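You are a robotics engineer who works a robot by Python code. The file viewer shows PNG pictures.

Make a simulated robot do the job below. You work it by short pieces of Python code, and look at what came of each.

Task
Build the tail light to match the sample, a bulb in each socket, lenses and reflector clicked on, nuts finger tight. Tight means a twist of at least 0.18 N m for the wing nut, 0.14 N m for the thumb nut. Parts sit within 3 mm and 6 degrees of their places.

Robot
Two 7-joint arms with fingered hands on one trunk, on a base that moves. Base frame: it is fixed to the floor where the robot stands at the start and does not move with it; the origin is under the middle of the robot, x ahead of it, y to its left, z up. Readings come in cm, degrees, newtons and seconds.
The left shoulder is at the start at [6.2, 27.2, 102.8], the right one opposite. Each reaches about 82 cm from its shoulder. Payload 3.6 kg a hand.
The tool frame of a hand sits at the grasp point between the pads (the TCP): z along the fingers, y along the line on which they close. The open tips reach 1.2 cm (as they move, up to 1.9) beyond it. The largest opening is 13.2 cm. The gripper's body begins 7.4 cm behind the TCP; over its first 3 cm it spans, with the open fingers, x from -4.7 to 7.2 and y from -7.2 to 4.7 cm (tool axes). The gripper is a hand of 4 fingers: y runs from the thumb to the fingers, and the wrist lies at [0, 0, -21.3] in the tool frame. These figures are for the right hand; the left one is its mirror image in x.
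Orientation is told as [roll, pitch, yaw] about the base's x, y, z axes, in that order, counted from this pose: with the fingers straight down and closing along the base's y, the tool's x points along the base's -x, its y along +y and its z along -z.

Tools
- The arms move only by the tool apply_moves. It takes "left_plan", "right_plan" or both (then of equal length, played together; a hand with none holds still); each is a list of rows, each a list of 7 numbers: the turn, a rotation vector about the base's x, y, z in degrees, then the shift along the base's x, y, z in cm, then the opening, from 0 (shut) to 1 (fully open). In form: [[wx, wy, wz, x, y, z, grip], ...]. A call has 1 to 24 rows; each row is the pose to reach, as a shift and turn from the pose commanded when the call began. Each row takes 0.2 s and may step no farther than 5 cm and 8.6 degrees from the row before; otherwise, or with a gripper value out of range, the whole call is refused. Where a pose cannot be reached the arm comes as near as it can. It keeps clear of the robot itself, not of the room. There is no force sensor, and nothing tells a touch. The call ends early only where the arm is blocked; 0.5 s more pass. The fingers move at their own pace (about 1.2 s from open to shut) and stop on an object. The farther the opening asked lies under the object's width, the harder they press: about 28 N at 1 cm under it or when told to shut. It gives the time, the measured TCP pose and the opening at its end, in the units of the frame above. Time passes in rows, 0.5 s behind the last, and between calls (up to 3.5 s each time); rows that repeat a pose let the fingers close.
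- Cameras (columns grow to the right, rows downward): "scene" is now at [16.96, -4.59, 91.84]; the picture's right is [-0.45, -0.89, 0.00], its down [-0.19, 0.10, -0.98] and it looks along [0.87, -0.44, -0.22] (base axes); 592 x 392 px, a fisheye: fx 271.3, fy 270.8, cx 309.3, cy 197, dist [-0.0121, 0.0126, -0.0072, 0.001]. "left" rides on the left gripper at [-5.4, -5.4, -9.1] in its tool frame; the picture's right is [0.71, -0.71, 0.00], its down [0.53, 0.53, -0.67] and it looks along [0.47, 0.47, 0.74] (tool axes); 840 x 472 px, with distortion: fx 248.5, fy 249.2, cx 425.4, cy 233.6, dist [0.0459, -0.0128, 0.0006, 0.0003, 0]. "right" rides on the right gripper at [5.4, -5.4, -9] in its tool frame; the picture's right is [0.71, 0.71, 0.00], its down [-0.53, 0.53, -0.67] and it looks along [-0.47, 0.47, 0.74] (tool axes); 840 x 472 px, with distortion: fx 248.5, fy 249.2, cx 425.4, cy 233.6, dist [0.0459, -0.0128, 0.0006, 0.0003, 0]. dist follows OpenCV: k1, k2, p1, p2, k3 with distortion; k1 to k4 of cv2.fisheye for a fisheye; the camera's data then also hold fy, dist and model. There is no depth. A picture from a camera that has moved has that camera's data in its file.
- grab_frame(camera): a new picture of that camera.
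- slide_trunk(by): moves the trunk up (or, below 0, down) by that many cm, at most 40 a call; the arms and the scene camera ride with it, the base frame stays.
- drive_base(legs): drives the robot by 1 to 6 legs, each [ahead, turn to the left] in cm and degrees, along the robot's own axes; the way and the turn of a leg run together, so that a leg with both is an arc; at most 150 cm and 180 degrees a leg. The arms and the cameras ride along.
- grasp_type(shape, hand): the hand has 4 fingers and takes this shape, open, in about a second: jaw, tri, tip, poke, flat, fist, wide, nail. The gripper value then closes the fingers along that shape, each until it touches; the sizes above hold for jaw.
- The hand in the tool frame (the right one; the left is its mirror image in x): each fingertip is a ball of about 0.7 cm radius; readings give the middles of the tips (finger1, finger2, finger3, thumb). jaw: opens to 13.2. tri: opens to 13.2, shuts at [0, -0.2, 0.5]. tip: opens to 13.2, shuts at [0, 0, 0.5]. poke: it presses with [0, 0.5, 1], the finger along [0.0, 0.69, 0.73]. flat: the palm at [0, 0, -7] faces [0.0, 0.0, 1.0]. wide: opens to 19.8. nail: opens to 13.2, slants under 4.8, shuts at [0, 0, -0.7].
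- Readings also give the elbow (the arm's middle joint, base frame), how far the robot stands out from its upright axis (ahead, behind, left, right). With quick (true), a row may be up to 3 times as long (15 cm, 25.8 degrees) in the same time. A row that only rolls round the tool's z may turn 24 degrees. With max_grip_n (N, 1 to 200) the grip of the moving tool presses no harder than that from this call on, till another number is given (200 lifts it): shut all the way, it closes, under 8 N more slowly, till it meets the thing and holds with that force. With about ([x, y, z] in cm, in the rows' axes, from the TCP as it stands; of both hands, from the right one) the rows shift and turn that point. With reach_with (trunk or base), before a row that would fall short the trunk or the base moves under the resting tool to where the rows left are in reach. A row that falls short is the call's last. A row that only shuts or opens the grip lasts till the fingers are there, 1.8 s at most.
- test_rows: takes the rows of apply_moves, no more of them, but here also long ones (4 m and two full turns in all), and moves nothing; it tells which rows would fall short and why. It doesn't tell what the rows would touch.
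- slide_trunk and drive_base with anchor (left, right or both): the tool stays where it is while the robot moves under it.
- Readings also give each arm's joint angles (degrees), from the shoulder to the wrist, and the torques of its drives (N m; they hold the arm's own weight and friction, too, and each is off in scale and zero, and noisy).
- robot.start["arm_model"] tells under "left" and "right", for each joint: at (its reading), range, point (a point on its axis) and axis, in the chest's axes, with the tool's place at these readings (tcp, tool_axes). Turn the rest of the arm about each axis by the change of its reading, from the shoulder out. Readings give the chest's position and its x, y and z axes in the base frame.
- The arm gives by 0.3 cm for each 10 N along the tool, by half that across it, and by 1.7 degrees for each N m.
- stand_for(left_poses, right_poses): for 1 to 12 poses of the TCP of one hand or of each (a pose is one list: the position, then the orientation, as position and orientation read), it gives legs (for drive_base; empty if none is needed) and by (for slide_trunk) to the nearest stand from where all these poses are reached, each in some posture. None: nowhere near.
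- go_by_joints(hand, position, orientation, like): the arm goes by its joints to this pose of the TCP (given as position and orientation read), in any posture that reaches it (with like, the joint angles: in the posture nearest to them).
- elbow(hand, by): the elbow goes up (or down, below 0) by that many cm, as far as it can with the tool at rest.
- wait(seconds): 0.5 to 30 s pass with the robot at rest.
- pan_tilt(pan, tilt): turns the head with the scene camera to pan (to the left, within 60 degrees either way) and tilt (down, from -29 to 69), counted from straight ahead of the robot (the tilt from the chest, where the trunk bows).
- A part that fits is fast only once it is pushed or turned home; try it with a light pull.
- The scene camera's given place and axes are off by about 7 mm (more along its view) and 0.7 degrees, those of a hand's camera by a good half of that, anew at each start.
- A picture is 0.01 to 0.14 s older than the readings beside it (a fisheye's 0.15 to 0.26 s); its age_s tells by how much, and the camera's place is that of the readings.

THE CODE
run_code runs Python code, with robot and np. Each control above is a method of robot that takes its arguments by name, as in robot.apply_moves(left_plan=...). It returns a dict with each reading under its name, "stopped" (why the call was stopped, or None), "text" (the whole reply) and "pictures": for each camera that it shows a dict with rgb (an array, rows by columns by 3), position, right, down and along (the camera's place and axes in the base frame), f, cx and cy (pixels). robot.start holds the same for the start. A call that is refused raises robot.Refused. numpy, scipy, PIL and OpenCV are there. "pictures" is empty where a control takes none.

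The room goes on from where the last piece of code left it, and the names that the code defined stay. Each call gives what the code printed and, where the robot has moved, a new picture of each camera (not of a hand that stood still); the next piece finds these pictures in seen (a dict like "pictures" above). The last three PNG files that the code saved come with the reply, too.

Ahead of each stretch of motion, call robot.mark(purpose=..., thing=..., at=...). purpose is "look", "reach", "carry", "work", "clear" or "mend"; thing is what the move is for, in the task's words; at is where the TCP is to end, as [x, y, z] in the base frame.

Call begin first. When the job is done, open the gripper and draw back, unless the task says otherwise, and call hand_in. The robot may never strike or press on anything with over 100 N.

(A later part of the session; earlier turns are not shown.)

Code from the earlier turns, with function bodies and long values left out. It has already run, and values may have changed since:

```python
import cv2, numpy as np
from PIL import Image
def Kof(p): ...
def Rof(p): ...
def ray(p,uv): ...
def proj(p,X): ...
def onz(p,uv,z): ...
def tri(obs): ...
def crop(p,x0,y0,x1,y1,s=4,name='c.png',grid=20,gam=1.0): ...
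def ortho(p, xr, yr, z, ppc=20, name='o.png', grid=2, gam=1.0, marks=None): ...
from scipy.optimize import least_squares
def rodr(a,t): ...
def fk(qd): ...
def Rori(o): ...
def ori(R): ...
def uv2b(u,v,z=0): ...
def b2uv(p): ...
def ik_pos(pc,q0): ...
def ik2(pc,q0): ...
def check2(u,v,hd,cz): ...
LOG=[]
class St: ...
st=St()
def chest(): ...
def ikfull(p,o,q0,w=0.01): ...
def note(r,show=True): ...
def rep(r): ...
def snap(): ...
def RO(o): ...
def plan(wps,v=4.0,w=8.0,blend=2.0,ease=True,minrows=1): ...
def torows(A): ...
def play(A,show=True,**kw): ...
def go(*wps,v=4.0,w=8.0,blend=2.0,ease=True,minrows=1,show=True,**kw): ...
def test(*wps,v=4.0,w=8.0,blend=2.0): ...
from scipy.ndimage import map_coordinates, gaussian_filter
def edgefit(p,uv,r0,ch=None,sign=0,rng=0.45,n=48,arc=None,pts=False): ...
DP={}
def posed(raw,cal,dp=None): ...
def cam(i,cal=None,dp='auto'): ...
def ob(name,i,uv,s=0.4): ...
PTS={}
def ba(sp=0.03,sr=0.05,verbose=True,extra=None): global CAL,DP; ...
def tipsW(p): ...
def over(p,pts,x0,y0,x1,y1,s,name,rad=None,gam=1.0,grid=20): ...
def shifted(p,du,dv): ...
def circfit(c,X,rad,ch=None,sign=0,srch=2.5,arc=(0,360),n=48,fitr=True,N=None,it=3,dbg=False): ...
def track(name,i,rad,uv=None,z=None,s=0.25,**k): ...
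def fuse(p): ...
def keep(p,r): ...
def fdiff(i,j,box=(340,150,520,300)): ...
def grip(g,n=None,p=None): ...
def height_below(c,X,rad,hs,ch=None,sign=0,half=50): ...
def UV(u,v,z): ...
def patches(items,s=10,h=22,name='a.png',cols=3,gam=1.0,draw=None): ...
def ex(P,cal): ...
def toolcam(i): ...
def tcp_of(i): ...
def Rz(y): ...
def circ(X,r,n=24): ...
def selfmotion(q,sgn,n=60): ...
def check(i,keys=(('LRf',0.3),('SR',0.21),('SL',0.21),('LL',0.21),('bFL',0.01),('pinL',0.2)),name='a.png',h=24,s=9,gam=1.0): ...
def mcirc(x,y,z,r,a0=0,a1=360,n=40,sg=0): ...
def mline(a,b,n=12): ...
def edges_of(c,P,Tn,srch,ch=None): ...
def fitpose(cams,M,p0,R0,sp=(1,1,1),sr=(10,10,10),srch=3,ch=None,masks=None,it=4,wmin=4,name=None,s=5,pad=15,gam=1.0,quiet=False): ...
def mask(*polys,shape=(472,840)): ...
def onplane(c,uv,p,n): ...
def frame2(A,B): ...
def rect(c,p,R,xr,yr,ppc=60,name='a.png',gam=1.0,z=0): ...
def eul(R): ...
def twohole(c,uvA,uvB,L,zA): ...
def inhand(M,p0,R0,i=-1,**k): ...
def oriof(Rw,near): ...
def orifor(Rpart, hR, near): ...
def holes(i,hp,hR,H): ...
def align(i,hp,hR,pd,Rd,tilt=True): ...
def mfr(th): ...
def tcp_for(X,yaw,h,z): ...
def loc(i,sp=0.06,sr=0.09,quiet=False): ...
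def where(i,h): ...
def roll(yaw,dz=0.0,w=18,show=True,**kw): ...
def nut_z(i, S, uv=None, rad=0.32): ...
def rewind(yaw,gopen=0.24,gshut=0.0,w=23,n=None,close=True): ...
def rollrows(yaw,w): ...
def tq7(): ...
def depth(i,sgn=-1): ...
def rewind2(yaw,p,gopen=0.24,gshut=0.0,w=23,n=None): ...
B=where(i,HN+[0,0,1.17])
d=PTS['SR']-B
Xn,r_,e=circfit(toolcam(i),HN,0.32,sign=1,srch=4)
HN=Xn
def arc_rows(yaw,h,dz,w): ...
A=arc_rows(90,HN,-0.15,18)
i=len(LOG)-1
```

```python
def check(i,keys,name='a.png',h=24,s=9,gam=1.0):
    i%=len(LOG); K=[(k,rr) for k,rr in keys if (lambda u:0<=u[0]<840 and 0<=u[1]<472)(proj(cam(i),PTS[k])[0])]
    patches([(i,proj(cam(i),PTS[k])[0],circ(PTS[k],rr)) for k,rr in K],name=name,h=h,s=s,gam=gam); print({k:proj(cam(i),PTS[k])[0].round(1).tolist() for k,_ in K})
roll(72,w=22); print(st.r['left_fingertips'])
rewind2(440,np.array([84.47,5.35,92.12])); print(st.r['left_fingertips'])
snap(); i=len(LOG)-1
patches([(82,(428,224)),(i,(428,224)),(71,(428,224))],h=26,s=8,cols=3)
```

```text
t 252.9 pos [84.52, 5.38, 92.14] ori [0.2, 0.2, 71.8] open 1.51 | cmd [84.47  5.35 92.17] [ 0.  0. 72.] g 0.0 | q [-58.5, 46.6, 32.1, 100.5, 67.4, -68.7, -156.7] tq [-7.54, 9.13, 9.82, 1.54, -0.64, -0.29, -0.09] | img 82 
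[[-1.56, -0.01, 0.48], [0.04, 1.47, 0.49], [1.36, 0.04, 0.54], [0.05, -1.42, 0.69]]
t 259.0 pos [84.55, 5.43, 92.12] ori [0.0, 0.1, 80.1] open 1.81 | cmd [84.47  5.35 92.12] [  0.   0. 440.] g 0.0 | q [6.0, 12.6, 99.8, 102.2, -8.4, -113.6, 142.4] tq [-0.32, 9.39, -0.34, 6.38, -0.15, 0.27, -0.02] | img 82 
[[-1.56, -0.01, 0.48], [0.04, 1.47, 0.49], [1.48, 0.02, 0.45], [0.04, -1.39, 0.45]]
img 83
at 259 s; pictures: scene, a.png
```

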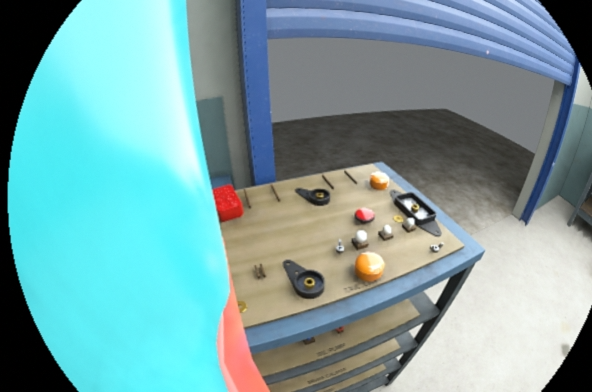

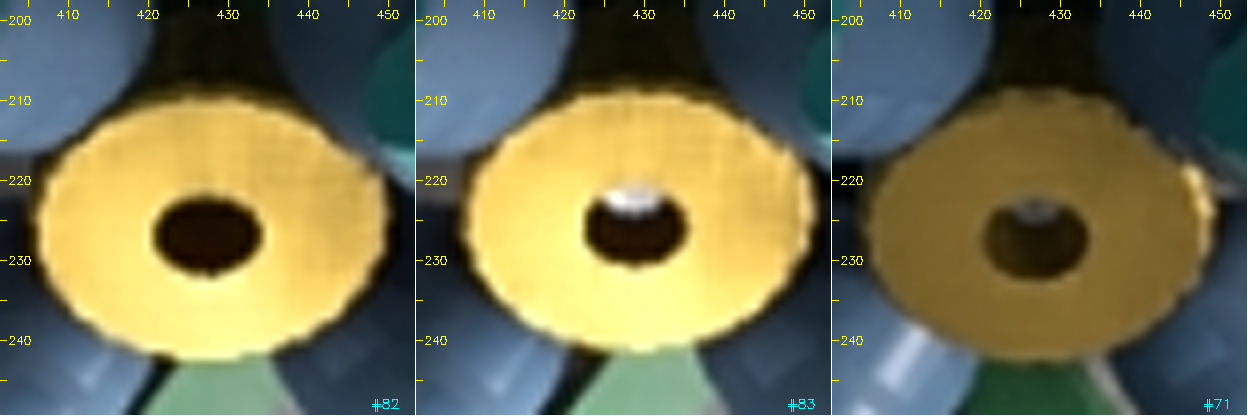

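```python
roll(72,w=22)
rewind2(440,np.array([84.47,5.35,92.03])); snap()
roll(72,w=22); print(tq7())
rewind2(380,np.array([84.46,5.35,91.99]),n=18); print(st.r['left_fingertips'])
snap(); i=len(LOG)-1
patches([(i-1,(428,224)),(i,(428,224)),(73,(428,224)),(75,(428,224))],h=22,s=7,cols=4)
```

```text
t 263.1 pos [84.4, 5.43, 92.04] ori [0.1, 0.0, 71.9] open 1.8 | cmd [84.47  5.35 92.12] [ 0.  0. 72.] g 0.0 | q [-58.8, 47.3, 31.5, 100.4, 67.6, -68.0, -156.3] tq [-6.29, 9.05, 8.9, 1.65, -0.33, -0.39, -0.09] | img 83 
t 269.3 pos [84.42, 5.48, 92.02] ori [-0.1, 0.1, 80.1] open 1.68 | cmd [84.47  5.35 92.03] [  0.   0. 440.] g 0.0 | q [5.7, 12.5, 99.7, 102.1, -8.0, -113.4, 142.7] tq [-0.13, 8.95, -0.49, 6.08, -0.01, 0.0, -0.04] | img 83 
img 84
t 273.5 pos [84.44, 5.4, 91.93] ori [0.0, -0.1, 72.0] open 1.65 | cmd [84.47  5.35 92.03] [ 0.  0. 72.] g 0.0 | q [-58.7, 47.2, 31.3, 100.3, 67.4, -67.6, -156.1] tq [-6.98, 7.83, 8.93, 2.33, 0.05, -0.33, -0.06] | img 84 
-0.06
t 279.4 pos [84.44, 5.39, 91.93] ori [-0.3, -0.1, 20.1] open 1.79 | cmd [84.46  5.35 91.99] [  0.   0. 380.] g 0.0 | q [-9.4, 11.9, 83.9, 102.1, 11.4, -112.7, 101.4] tq [-2.06, 9.49, 2.59, 7.16, -0.19, 0.04, -0.02] | img 84 
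[[-1.35, -0.05, 0.55], [0.05, 1.36, 0.46], [1.44, 0.04, 0.4], [-0.02, -1.44, 0.51]]
img 85
at 279 s; pictures: scene, left, a.png
```

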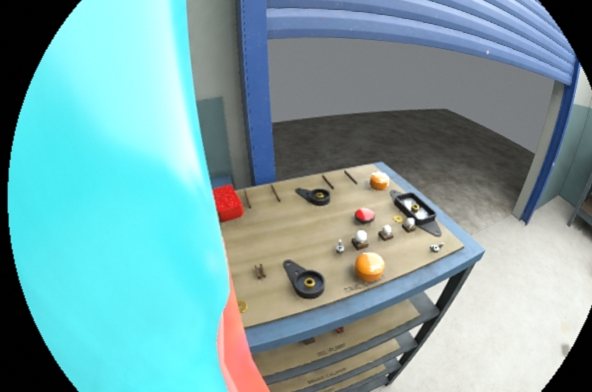

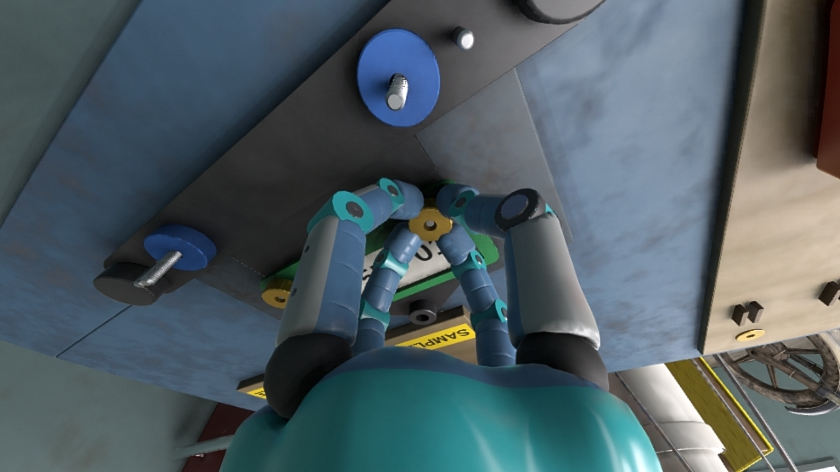

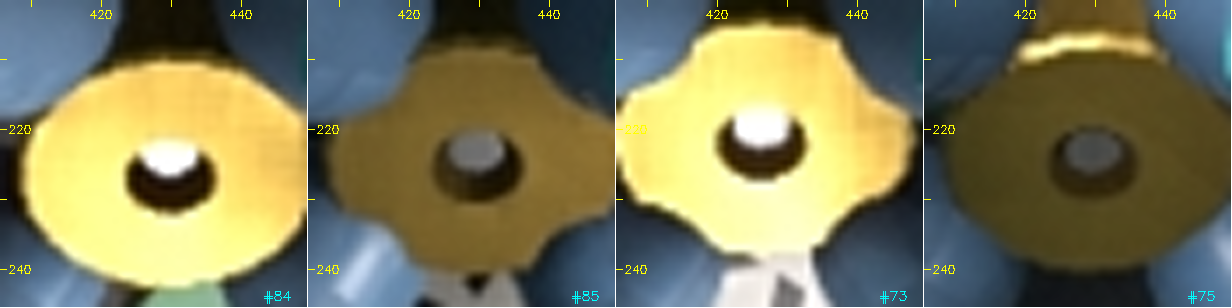

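```python
first=True
for y in (300,260,225,190,155,120,90):
    roll(y,dz=0.05 if first else 0,w=16); first=False
    if tq7()<-0.25: break
print(st.r['left_fingertips'])
snap(); i=len(LOG)-1
patches([(85,(428,224)),(i,(428,224)),(75,(428,224)),(76,(428,224))],h=22,s=7,cols=4)
```

```text
t 281.0 pos [84.46, 5.36, 91.99] ori [-0.1, 0.1, -60.4] open 1.8 | cmd [84.46  5.35 92.04] [  0.   0. 300.] g 0.0 | q [-27.0, 17.2, 65.3, 101.8, 32.5, -105.0, 41.5] tq [-4.93, 10.95, 6.36, 6.02, -0.36, -0.07, -0.09] | img 85 
t 282.6 pos [84.45, 5.36, 91.99] ori [0.1, 0.0, -99.9] open 1.78 | cmd [84.46  5.35 92.04] [  0.   0. 260.] g 0.0 | q [-34.9, 21.6, 57.2, 101.6, 41.4, -98.8, 10.2] tq [-5.67, 10.74, 8.53, 5.95, -0.62, 0.2, -0.1] | img 85 
t 283.9 pos [84.43, 5.37, 91.99] ori [0.1, -0.3, -134.8] open 1.79 | cmd [84.46  5.35 92.04] [  0.   0. 225.] g 0.0 | q [-41.0, 26.4, 50.7, 101.2, 48.4, -92.7, -18.6] tq [-6.03, 10.45, 9.3, 4.96, -0.67, 0.1, -0.14] | img 85 
t 285.2 pos [84.41, 5.39, 91.98] ori [0.1, -0.4, -169.4] open 1.78 | cmd [84.46  5.35 92.04] [  0.   0. 190.] g 0.0 | q [-46.4, 31.6, 44.8, 101.0, 54.1, -86.5, -48.1] tq [-6.61, 10.71, 9.88, 4.54, -0.71, -0.01, -0.27] | img 85 
[[-1.35, -0.05, 0.55], [0.05, 1.36, 0.46], [1.44, 0.04, 0.4], [-0.02, -1.36, 0.48]]
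img 86
at 285 s; pictures: scene, left, a.png
```

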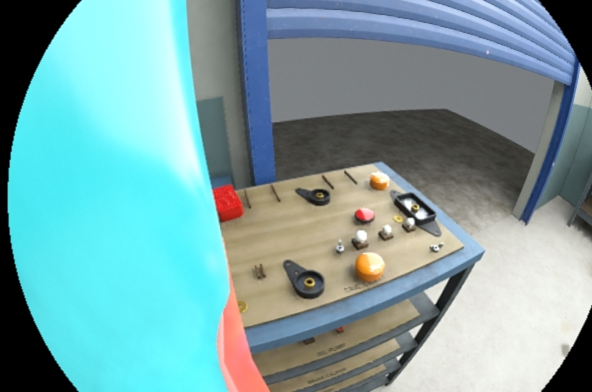

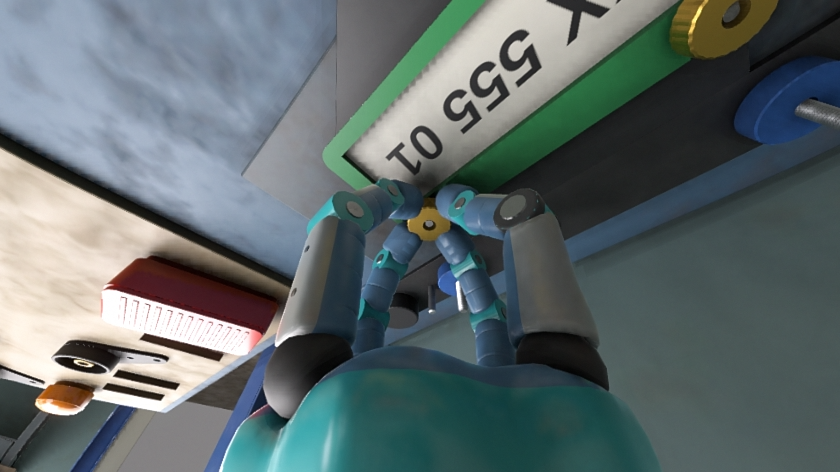

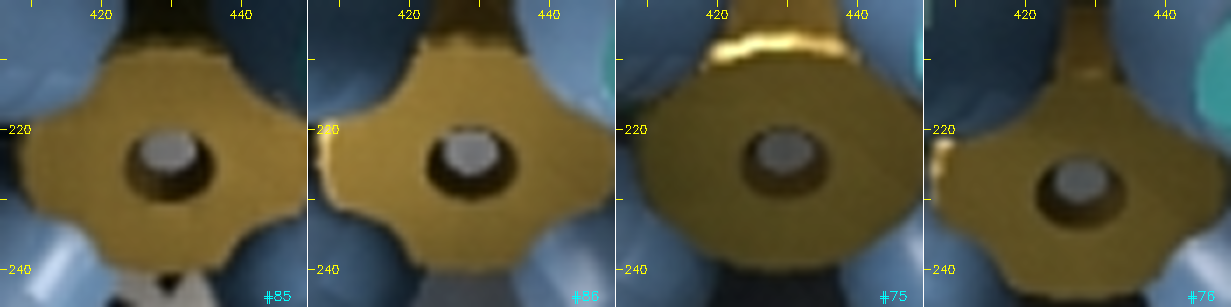

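```python
roll(177,w=8); print(tq7()); snap()
# reflector pictures
for j in (0,53,55,56,62,63): print(j,proj(cam(j),[72,-43,90.3])[0].round())
patches([(j,proj(cam(j),[72,-43,90.3])[0]) for j in (0,53,55,56,62,63)],h=54,s=4,cols=3,gam=0.7)
patches([(61,(727,205)),(69,(92,228)),(74,(142,262))],h=60,s=4,cols=3,gam=0.6,name='b.png')
```

```text
t 286.1 pos [84.41, 5.41, 92.0] ori [0.1, -0.1, 177.6] open 1.79 | cmd [84.46  5.35 92.04] [  0.   0. 177.] g 0.0 | q [-48.3, 33.5, 43.0, 100.9, 56.2, -84.0, -59.5] tq [-6.25, 11.01, 9.6, 3.56, -0.77, -0.1, -0.43] | img 86 
-0.43
img 87
0 [413. 124.]
53 [172. 282.]
55 [144. 313.]
56 [173. 281.]
62 [322. 197.]
63 [304. 226.]
at 286 s; pictures: scene, left, a.png, b.png
```

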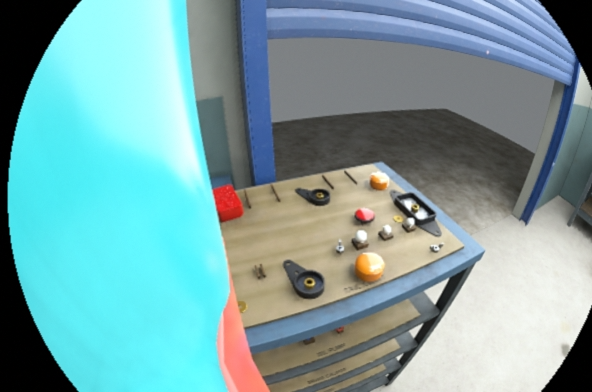

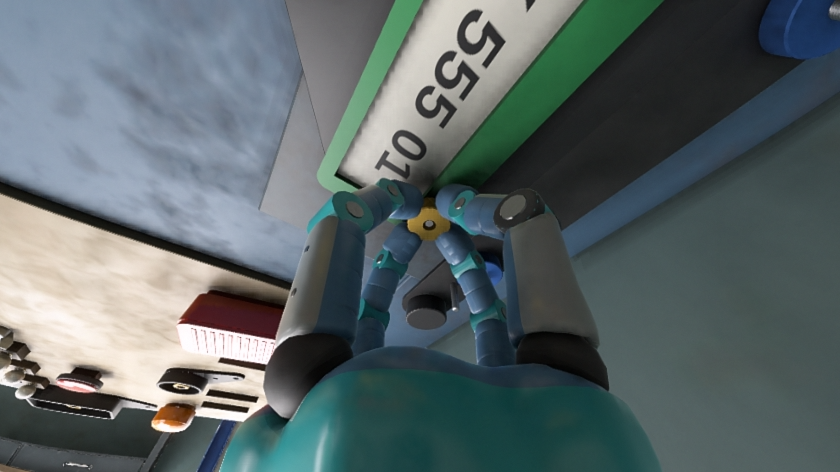

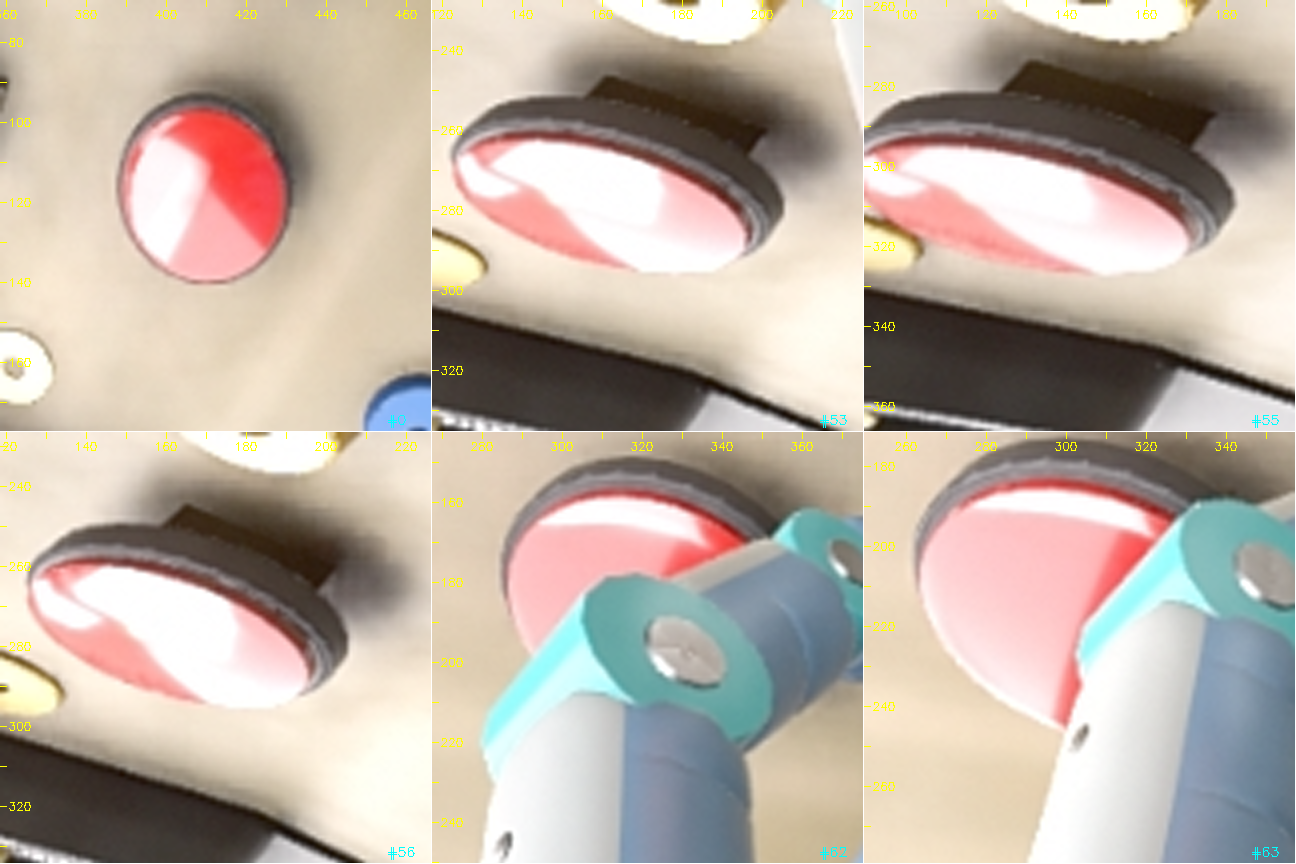

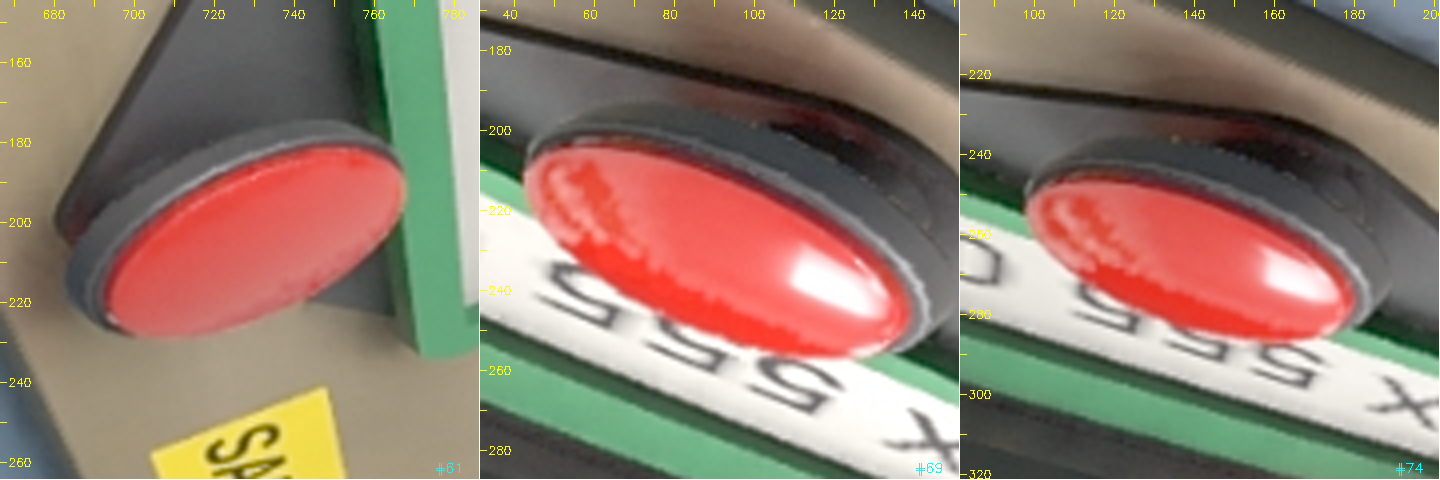

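```python
def mvcirc(views,X,rad,arc=(-80,80),srch=3,ch=None,sign=0,masks=None,name=None,fixr=False,fixz=False,it=4,s=4,h=54,gam=0.7,cols=3,n=60):
    """circle (horizontal) seen in several pictures; arc is counted from the direction toward each camera"""
    x=np.r_[np.array(X,float),rad]; C=[cam(j) if np.isscalar(j) else j for j in views]; x0=x.copy()
    arcs=arc if isinstance(arc,list) else [arc]*len(C)
    for k in range(it):
        E=[]
        for a,c in enumerate(C):
            d=c['position']-x[:3]; a0=np.degrees(np.arctan2(d[1],d[0])); A=np.radians(a0+np.linspace(*arcs[a],max(6,int(n*(arcs[a][1]-arcs[a][0])/360))))
            D=np.c_[np.cos(A),np.sin(A),0*A]; Tn=np.c_[-np.sin(A),np.cos(A),0*A]; P=x[:3]+x[3]*D
            u=proj(c,P); tt=proj(c,P+1e-3*Tn)-u; nn=np.c_[tt[:,1],-tt[:,0]]; nn/=np.maximum(np.linalg.norm(nn,axis=1,keepdims=True),1e-12)
            nn*=np.sign(((proj(c,P+1e-3*D)-u)*nn).sum(1))[:,None]
            im=c['rgb'].astype(float)@np.array([1/3]*3 if ch is None else ch,float); t=np.arange(-srch,srch+.01,0.1)
            v=map_coordinates(im,[u[:,1,None]+t*nn[:,1,None],u[:,0,None]+t*nn[:,0,None]],order=3,prefilter=False,mode='nearest')
            g=np.gradient(v,0.1,axis=1); g=np.abs(g) if sign==0 else g*sign; j=g.argmax(1); W=g.max(1); ok=(j>0)&(j<len(t)-1)&(u[:,0]>1)&(u[:,0]<im.shape[1]-2)&(u[:,1]>1)&(u[:,1]<im.shape[0]-2)
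            Q=u+t[j][:,None]*nn; W=np.sqrt(np.clip(W/15,0,1))*ok
            if masks and masks[a] is not None: W=W*(masks[a][np.clip(Q[:,1].round().astype(int),0,471),np.clip(Q[:,0].round().astype(int),0,839)]==0)
            E.append((D,Q,nn,W))
        f=lambda y:np.r_[np.concatenate([W*((proj(c,y[:3]+y[3]*D)-Q)*nn).sum(1) for c,(D,Q,nn,W) in zip(C,E)]),(y[3]-x0[3])*(300 if fixr else .01),(y[2]-x0[2])*(300 if fixz else .01)]
        r=least_squares(f,x,loss='cauchy',f_scale=0.6); x=r.x; srch=max(1.5,srch*0.7)
    print('circle',x.round(3).tolist(),'med %.2f'%np.median(np.abs(r.fun)))
    if name: patches([(j,proj(c,x[:3])[0],x[:3]+x[3]*e[0]) for j,c,e in zip(views,C,E)],h=h,s=s,cols=cols,gam=gam,name=name)
    return x
V=[0,53,55,56,62,63]
a=mvcirc(V,[71.6,-43.0,90.6],1.8,arc=[(-180,180),(-85,85),(-85,85),(-85,85),(-70,40),(-70,30)],ch=[1,0,0],sign=-1,srch=7,name='a.png')
b=mvcirc(V,[a[0],a[1],a[2]-0.6],2.0,arc=[(-60,60),(-75,-35),(-75,-35),(-75,-35),(-60,40),(-60,30)],sign=1,srch=4,name='b.png')
```

```text
circle [71.445, -42.834, 90.524, 1.89] med 0.13
circle [71.453, -42.854, 89.747, 2.06] med 0.11
at 286 s; pictures: a.png, b.png
```

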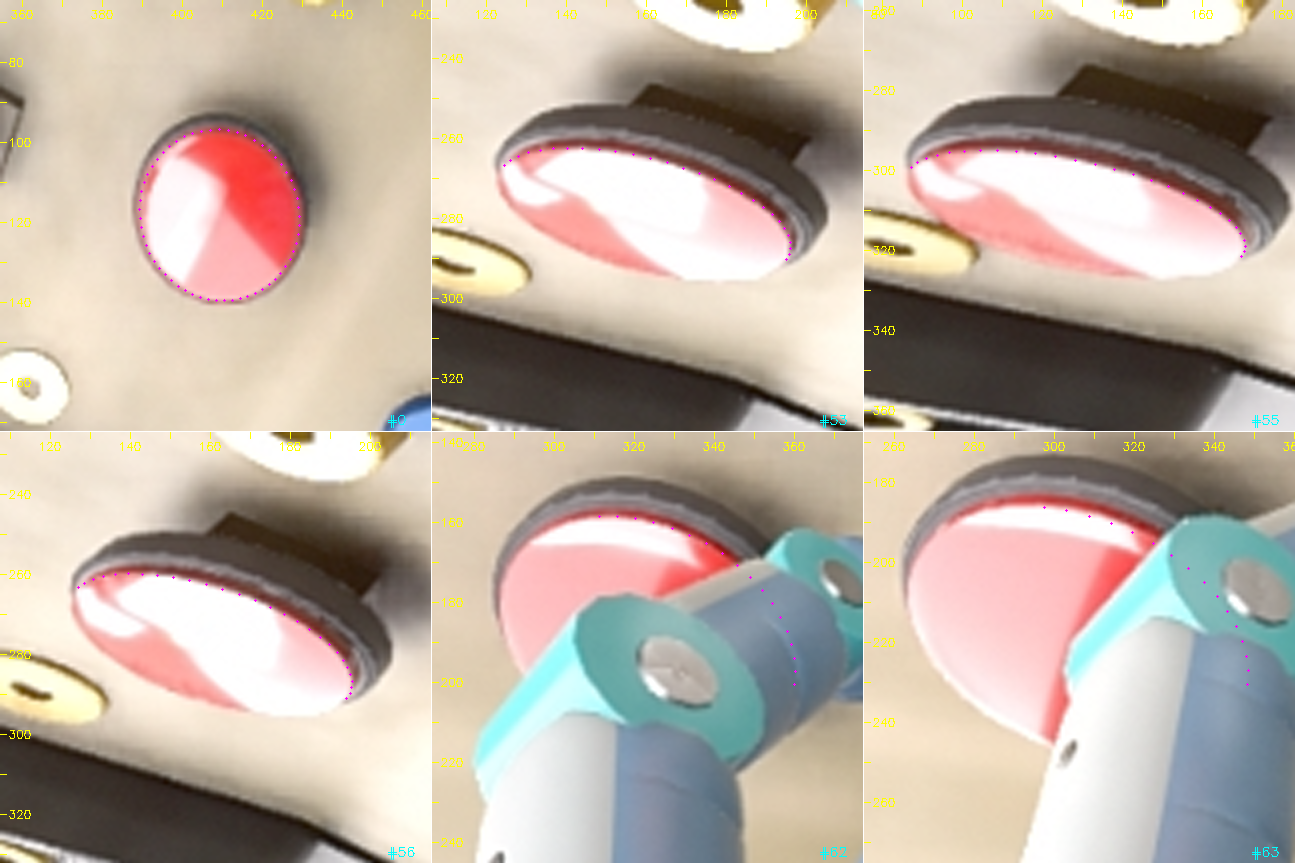

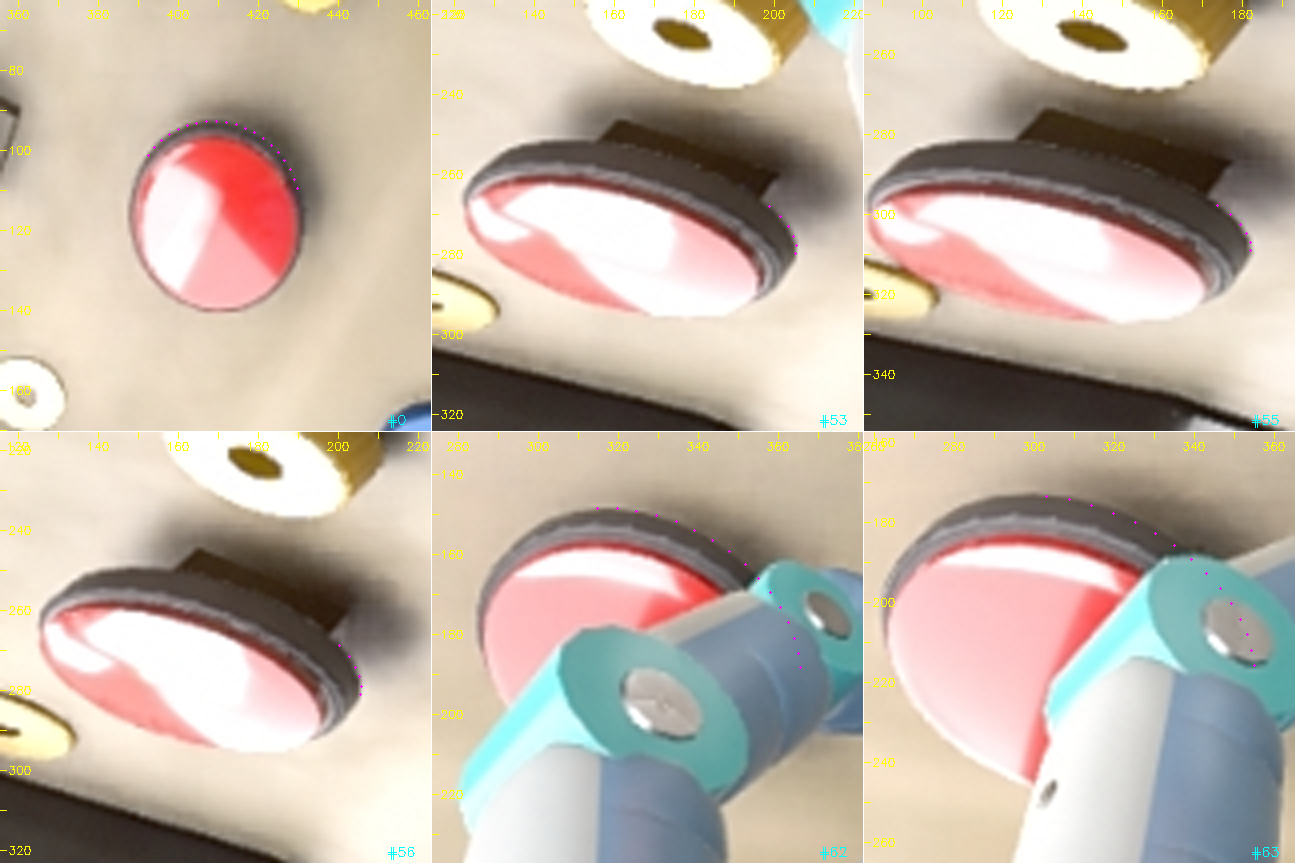

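```python
PTS['refl']=np.array([71.45,-42.84,89.75])
print('sample lens',tri([(cam(69),(211,408)),(cam(82),(222,411)),(cam(74),(258,400))][:2]))
V=[j for j in range(9,88) if (lambda u:20<u[0]<820 and 20<u[1]<340)(proj(cam(j),PTS['boss'])[0]) and j in DP]
print(V)
V=[9,10,11,12,14,16,17,23,24,40,52,74,79,80,81,85]
patches([(j,np.clip(proj(cam(j),PTS['boss'])[0],0,[839,471]),circ(PTS['boss'],0.47)) for j in V],h=30,s=4,cols=6,gam=0.5)
print({j:(j in DP) for j in V})
```

```text
sample lens (array([55.35,  9.39, 94.47]), [0.06, 0.06])
[40, 41, 48, 49, 52, 57, 58, 61, 64, 65, 66, 67, 68, 69, 70, 71, 79, 80, 81]
{9: True, 10: True, 11: True, 12: True, 14: True, 16: True, 17: True, 23: True, 24: True, 40: True, 52: True, 74: False, 79: True, 80: True, 81: True, 85: False}
at 286 s; pictures: a.png
```

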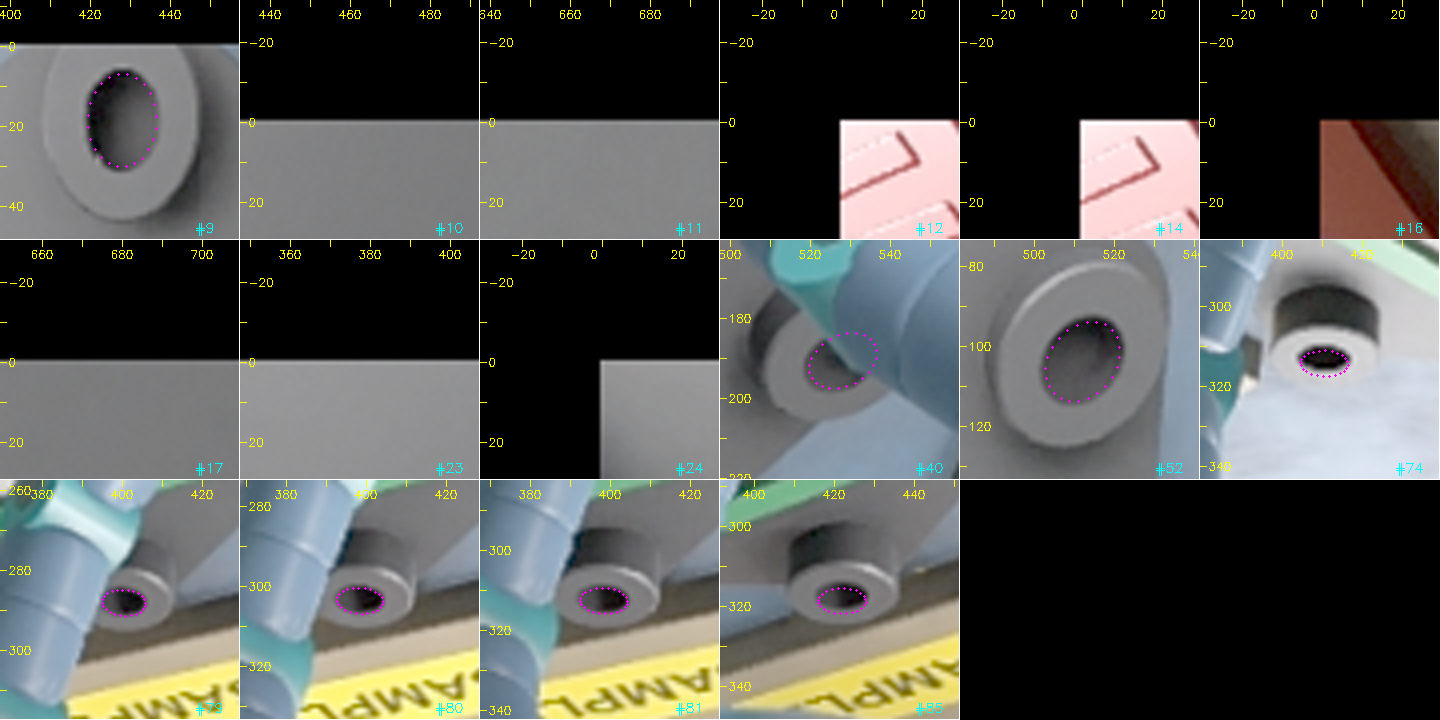

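```python
robot.mark(purpose='clear',thing='thumb nut',at=[84.4,5.3,95])
grip(0.26)
robot.mark(purpose='reach',thing='reflector',at=[71.45,-42.84,90.55])
W=[([84.46,5.35,95],177,0.26),([82,-3,96.5],177,0.35),([73,-38,96],176,0.44),([71.40,-42.88,93.0],176,0.44)]
test(*W); go(*W)
snap(); i=len(LOG)-1
a=mvcirc([i],[71.45,-42.84,90.52],1.89,arc=(-180,180),ch=[1,0,0],sign=-1,srch=4,name='a.png',fixz=True,s=8,cols=1)
```

```text
t 288.0 pos [84.44, 5.42, 92.05] ori [0.1, -0.1, 177.1] open 3.42 | cmd [84.46  5.35 92.04] [  0.   0. 177.] g 0.26 | q [-48.3, 33.6, 42.9, 101.0, 56.2, -84.0, -59.8] tq [-4.96, 8.63, 7.08, 3.5, -0.11, 0.13, -0.05] | img 87 
[[-2.4, -0.01, 0.51], [-0.02, 2.47, 0.56], [2.34, 0.01, 0.52], [0.02, -2.42, 0.48]]
15 every row is in reach
left fingertips at the last pose, as now bent (base frame): [[69.0, -42.7, 92.5], [71.2, -45.2, 92.4], [73.7, -43.0, 92.5], [71.6, -40.4, 92.5]]
t 291.6 pos [71.5, -43.02, 93.04] ori [-0.1, 0.2, 176.3] open 5.65 | cmd [ 71.4  -42.88  93.  ] [  0.   0. 176.] g 0.44 | q [19.5, 39.2, -16.7, 91.5, 43.1, -98.7, -0.4] tq [7.6, 8.38, 6.7, 5.28, 0.05, 0.11, -0.02] | img 87 
img 88
circle [71.419, -42.813, 90.52, 1.888] med 0.18
at 292 s; pictures: scene, left, a.png
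```

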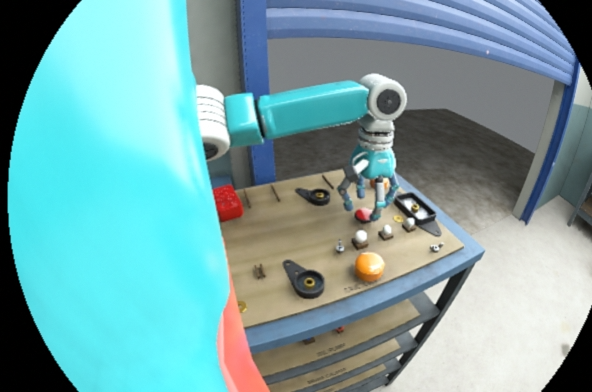

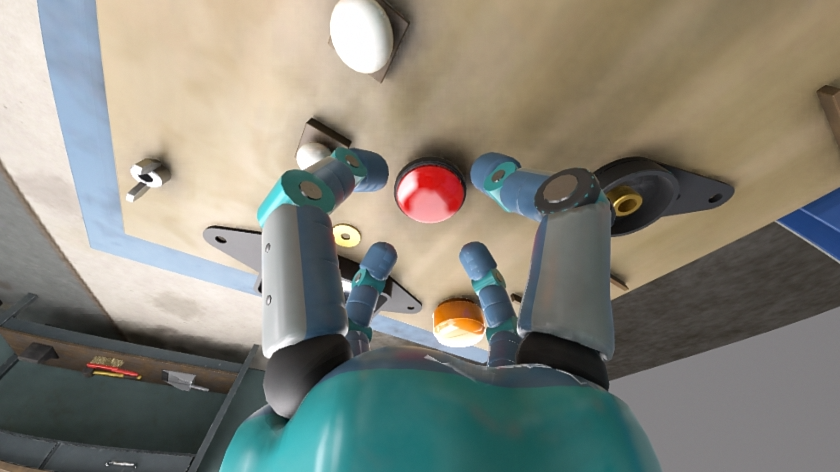

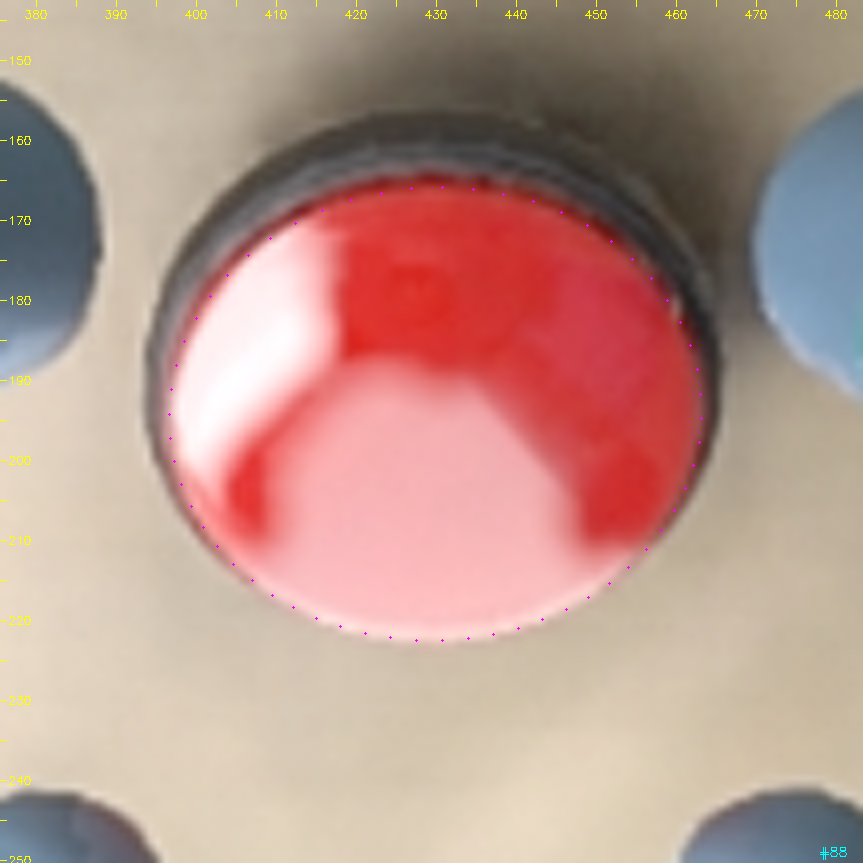

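```python
go(([71.36,-42.72,90.47],176,0.41),v=1.0)
grip(0.0,15)
snap(); i=len(LOG)-1
T_,Rt=tcp_of(i)
M=mcirc(0,0,0,1.89)
hp,hR=inhand(M,Rt.T@(np.array([71.43,-42.82,90.52])-T_),Rt.T,i,ch=[1,0,0],name='a.png',s=8,sp=(.3,.3,.06),sr=(2,2,.01))
```

```text
t 292.9 pos [71.3, -42.64, 90.52] ori [-0.1, 0.2, 176.3] open 5.35 | cmd [ 71.36 -42.72  90.47] [  0.   0. 176.] g 0.41 | q [18.3, 38.2, -17.9, 88.8, 41.6, -95.0, -1.5] tq [7.52, 7.4, 6.23, 5.45, 0.05, -0.02, -0.01] | img 88 
t 294.4 pos [71.3, -42.69, 90.48] ori [-0.1, 0.2, 176.3] open 3.52 | cmd [ 71.36 -42.72  90.47] [  0.   0. 176.] g 0.0 | q [18.4, 38.1, -18.0, 88.6, 41.6, -94.9, -1.6] tq [7.94, 7.16, 6.16, 5.12, 0.02, 0.03, -0.03] | img 88 
[[-2.42, -0.08, 0.46], [-0.03, 2.49, 0.5], [2.45, -0.03, 0.49], [0.0, -2.39, 0.53]]
img 89
fit p [0.027, 0.062, -0.06] dp [-0.08 -0.04 -0.02] drot [-1.1  0.5 -0. ] sd [0.02 0.02 0.03 0.46 0.46 0.01] n 40 inl 0.97
at 294 s; pictures: scene, left, a.png
```

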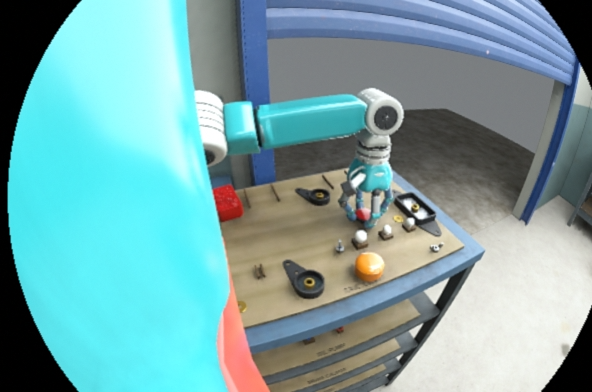

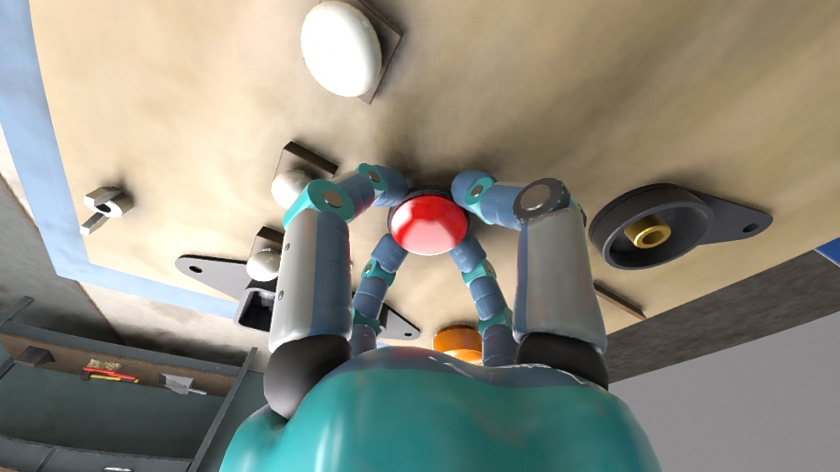

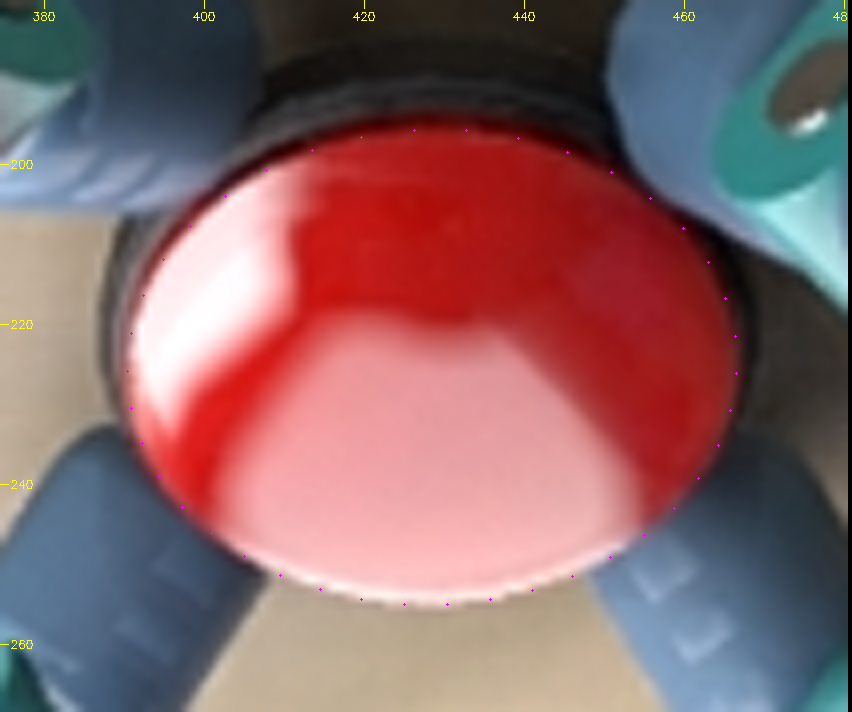

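```python
HR=hp.copy()
def vcam(p,o,i=-1):
    tc=toolcam(i%len(LOG)); R=Rori([0,0,o]) if np.isscalar(o) else Rori(o); q=dict(tc); q['position']=np.array(p,float)+R@tc['position']
    for k in('right','down','along'): q[k]=R@tc[k]
    return q
def preview(p,yaws,keys,i=-1,name='a.png'):
    im=LOG[i]['rgb'].copy(); col=[(255,0,255),(0,255,0),(255,255,0),(0,0,255),(255,128,0)]
    for n,y in enumerate(yaws):
        c=vcam(p,y,i)
        for k in keys:
            u=proj(c,PTS[k])[0]
            if abs(u[0])<2000: cv2.circle(im,(int(u[0]),int(u[1])),3,col[n],-1); cv2.putText(im,'%s%d'%(k,y),(int(u[0])+3,int(u[1])),0,0.35,col[n],1)
    Image.fromarray(cv2.resize(im,None,fx=1.6,fy=1.6)).save(name)
preview([75.55,9.98,93.2],[142,232,322],['SL','SR','LL','LR','padL','padR'])
```

```text
at 294 s; pictures: a.png
```

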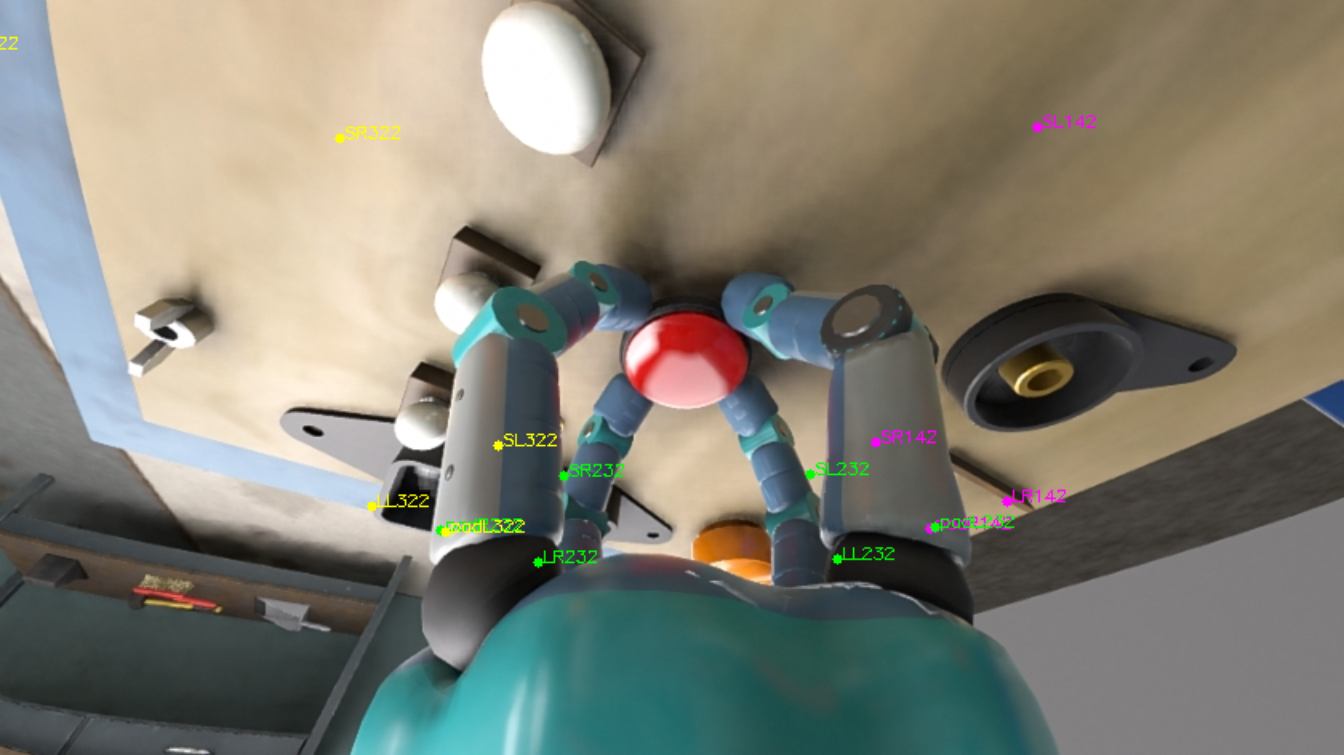

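```python
a=mvcirc([79,80,81],[82.85,16.85,91.89],0.33,arc=(-180,180),sign=1,srch=2)
robot.mark(purpose='carry',thing='reflector',at=[75.55,9.98,91.9])
P=tcp_for(PTS['boss'],142.7,HR,93.25)+[0.05,-0.05,0]
go(([71.36,-42.72,92.6],176,0),v=0.9)
W=[([71.6,-42,95],175,0),([75,-12,96],158,0),([75.55,8.5,95.5],144,0),(P,142.7,0)]
test(*W); go(*W)
snap(); i=len(LOG)-1
hp,hR=inhand(M,hp,hR,i,ch=[1,0,0],name='b.png',s=8,sp=(.3,.3,.06),sr=(2,2,.01))
PTS['nL']=np.array([82.85,16.85,91.89]); PTS['nR']=np.array([84.42,5.37,91.89])
check(i,keys=(('nL',0.33),('LR',0.21),('LL',0.21),('pinR',0.15),('padR',1.55)))
```

```text
circle [82.85, 16.842, 91.952, 0.321] med 0.10
t 295.5 pos [71.37, -42.75, 92.62] ori [-0.1, 0.2, 176.3] open 3.51 | cmd [ 71.36 -42.72  92.6 ] [  0.   0. 176.] g 0.0 | q [19.0, 39.2, -16.8, 91.5, 43.0, -98.1, -0.5] tq [8.17, 8.15, 6.4, 4.87, 0.06, -0.06, -0.01] | img 89 
15 every row is in reach
left fingertips at the last pose, as now bent (base frame): [[73.7, 11.5, 92.8], [74.1, 8.1, 92.8], [77.6, 8.5, 92.8], [77.1, 12.0, 92.8]]
t 299.0 pos [75.45, 10.11, 93.32] ori [0.1, -0.1, 142.5] open 3.59 | cmd [75.6   9.99 93.25] [  0.    0.  142.7] g 0.0 | q [-61.6, 21.2, 43.8, 115.6, 55.9, -81.0, -96.4] tq [-8.03, 6.56, 6.83, 3.79, 0.03, 0.12, -0.06] | img 89 
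img 90
fit p [0.021, 0.065, -0.102] dp [-0.01  0.   -0.04] drot [ 1.6 -0.5  0. ] sd [0.02 0.02 0.03 0.51 0.47 0.01] n 39 inl 0.85
{'nL': [648.2, 84.9], 'LR': [625.9, 314.7], 'pinR': [601.4, 320.5], 'padR': [578.9, 331.1]}
at 299 s; pictures: scene, left, b.png, a.png
```

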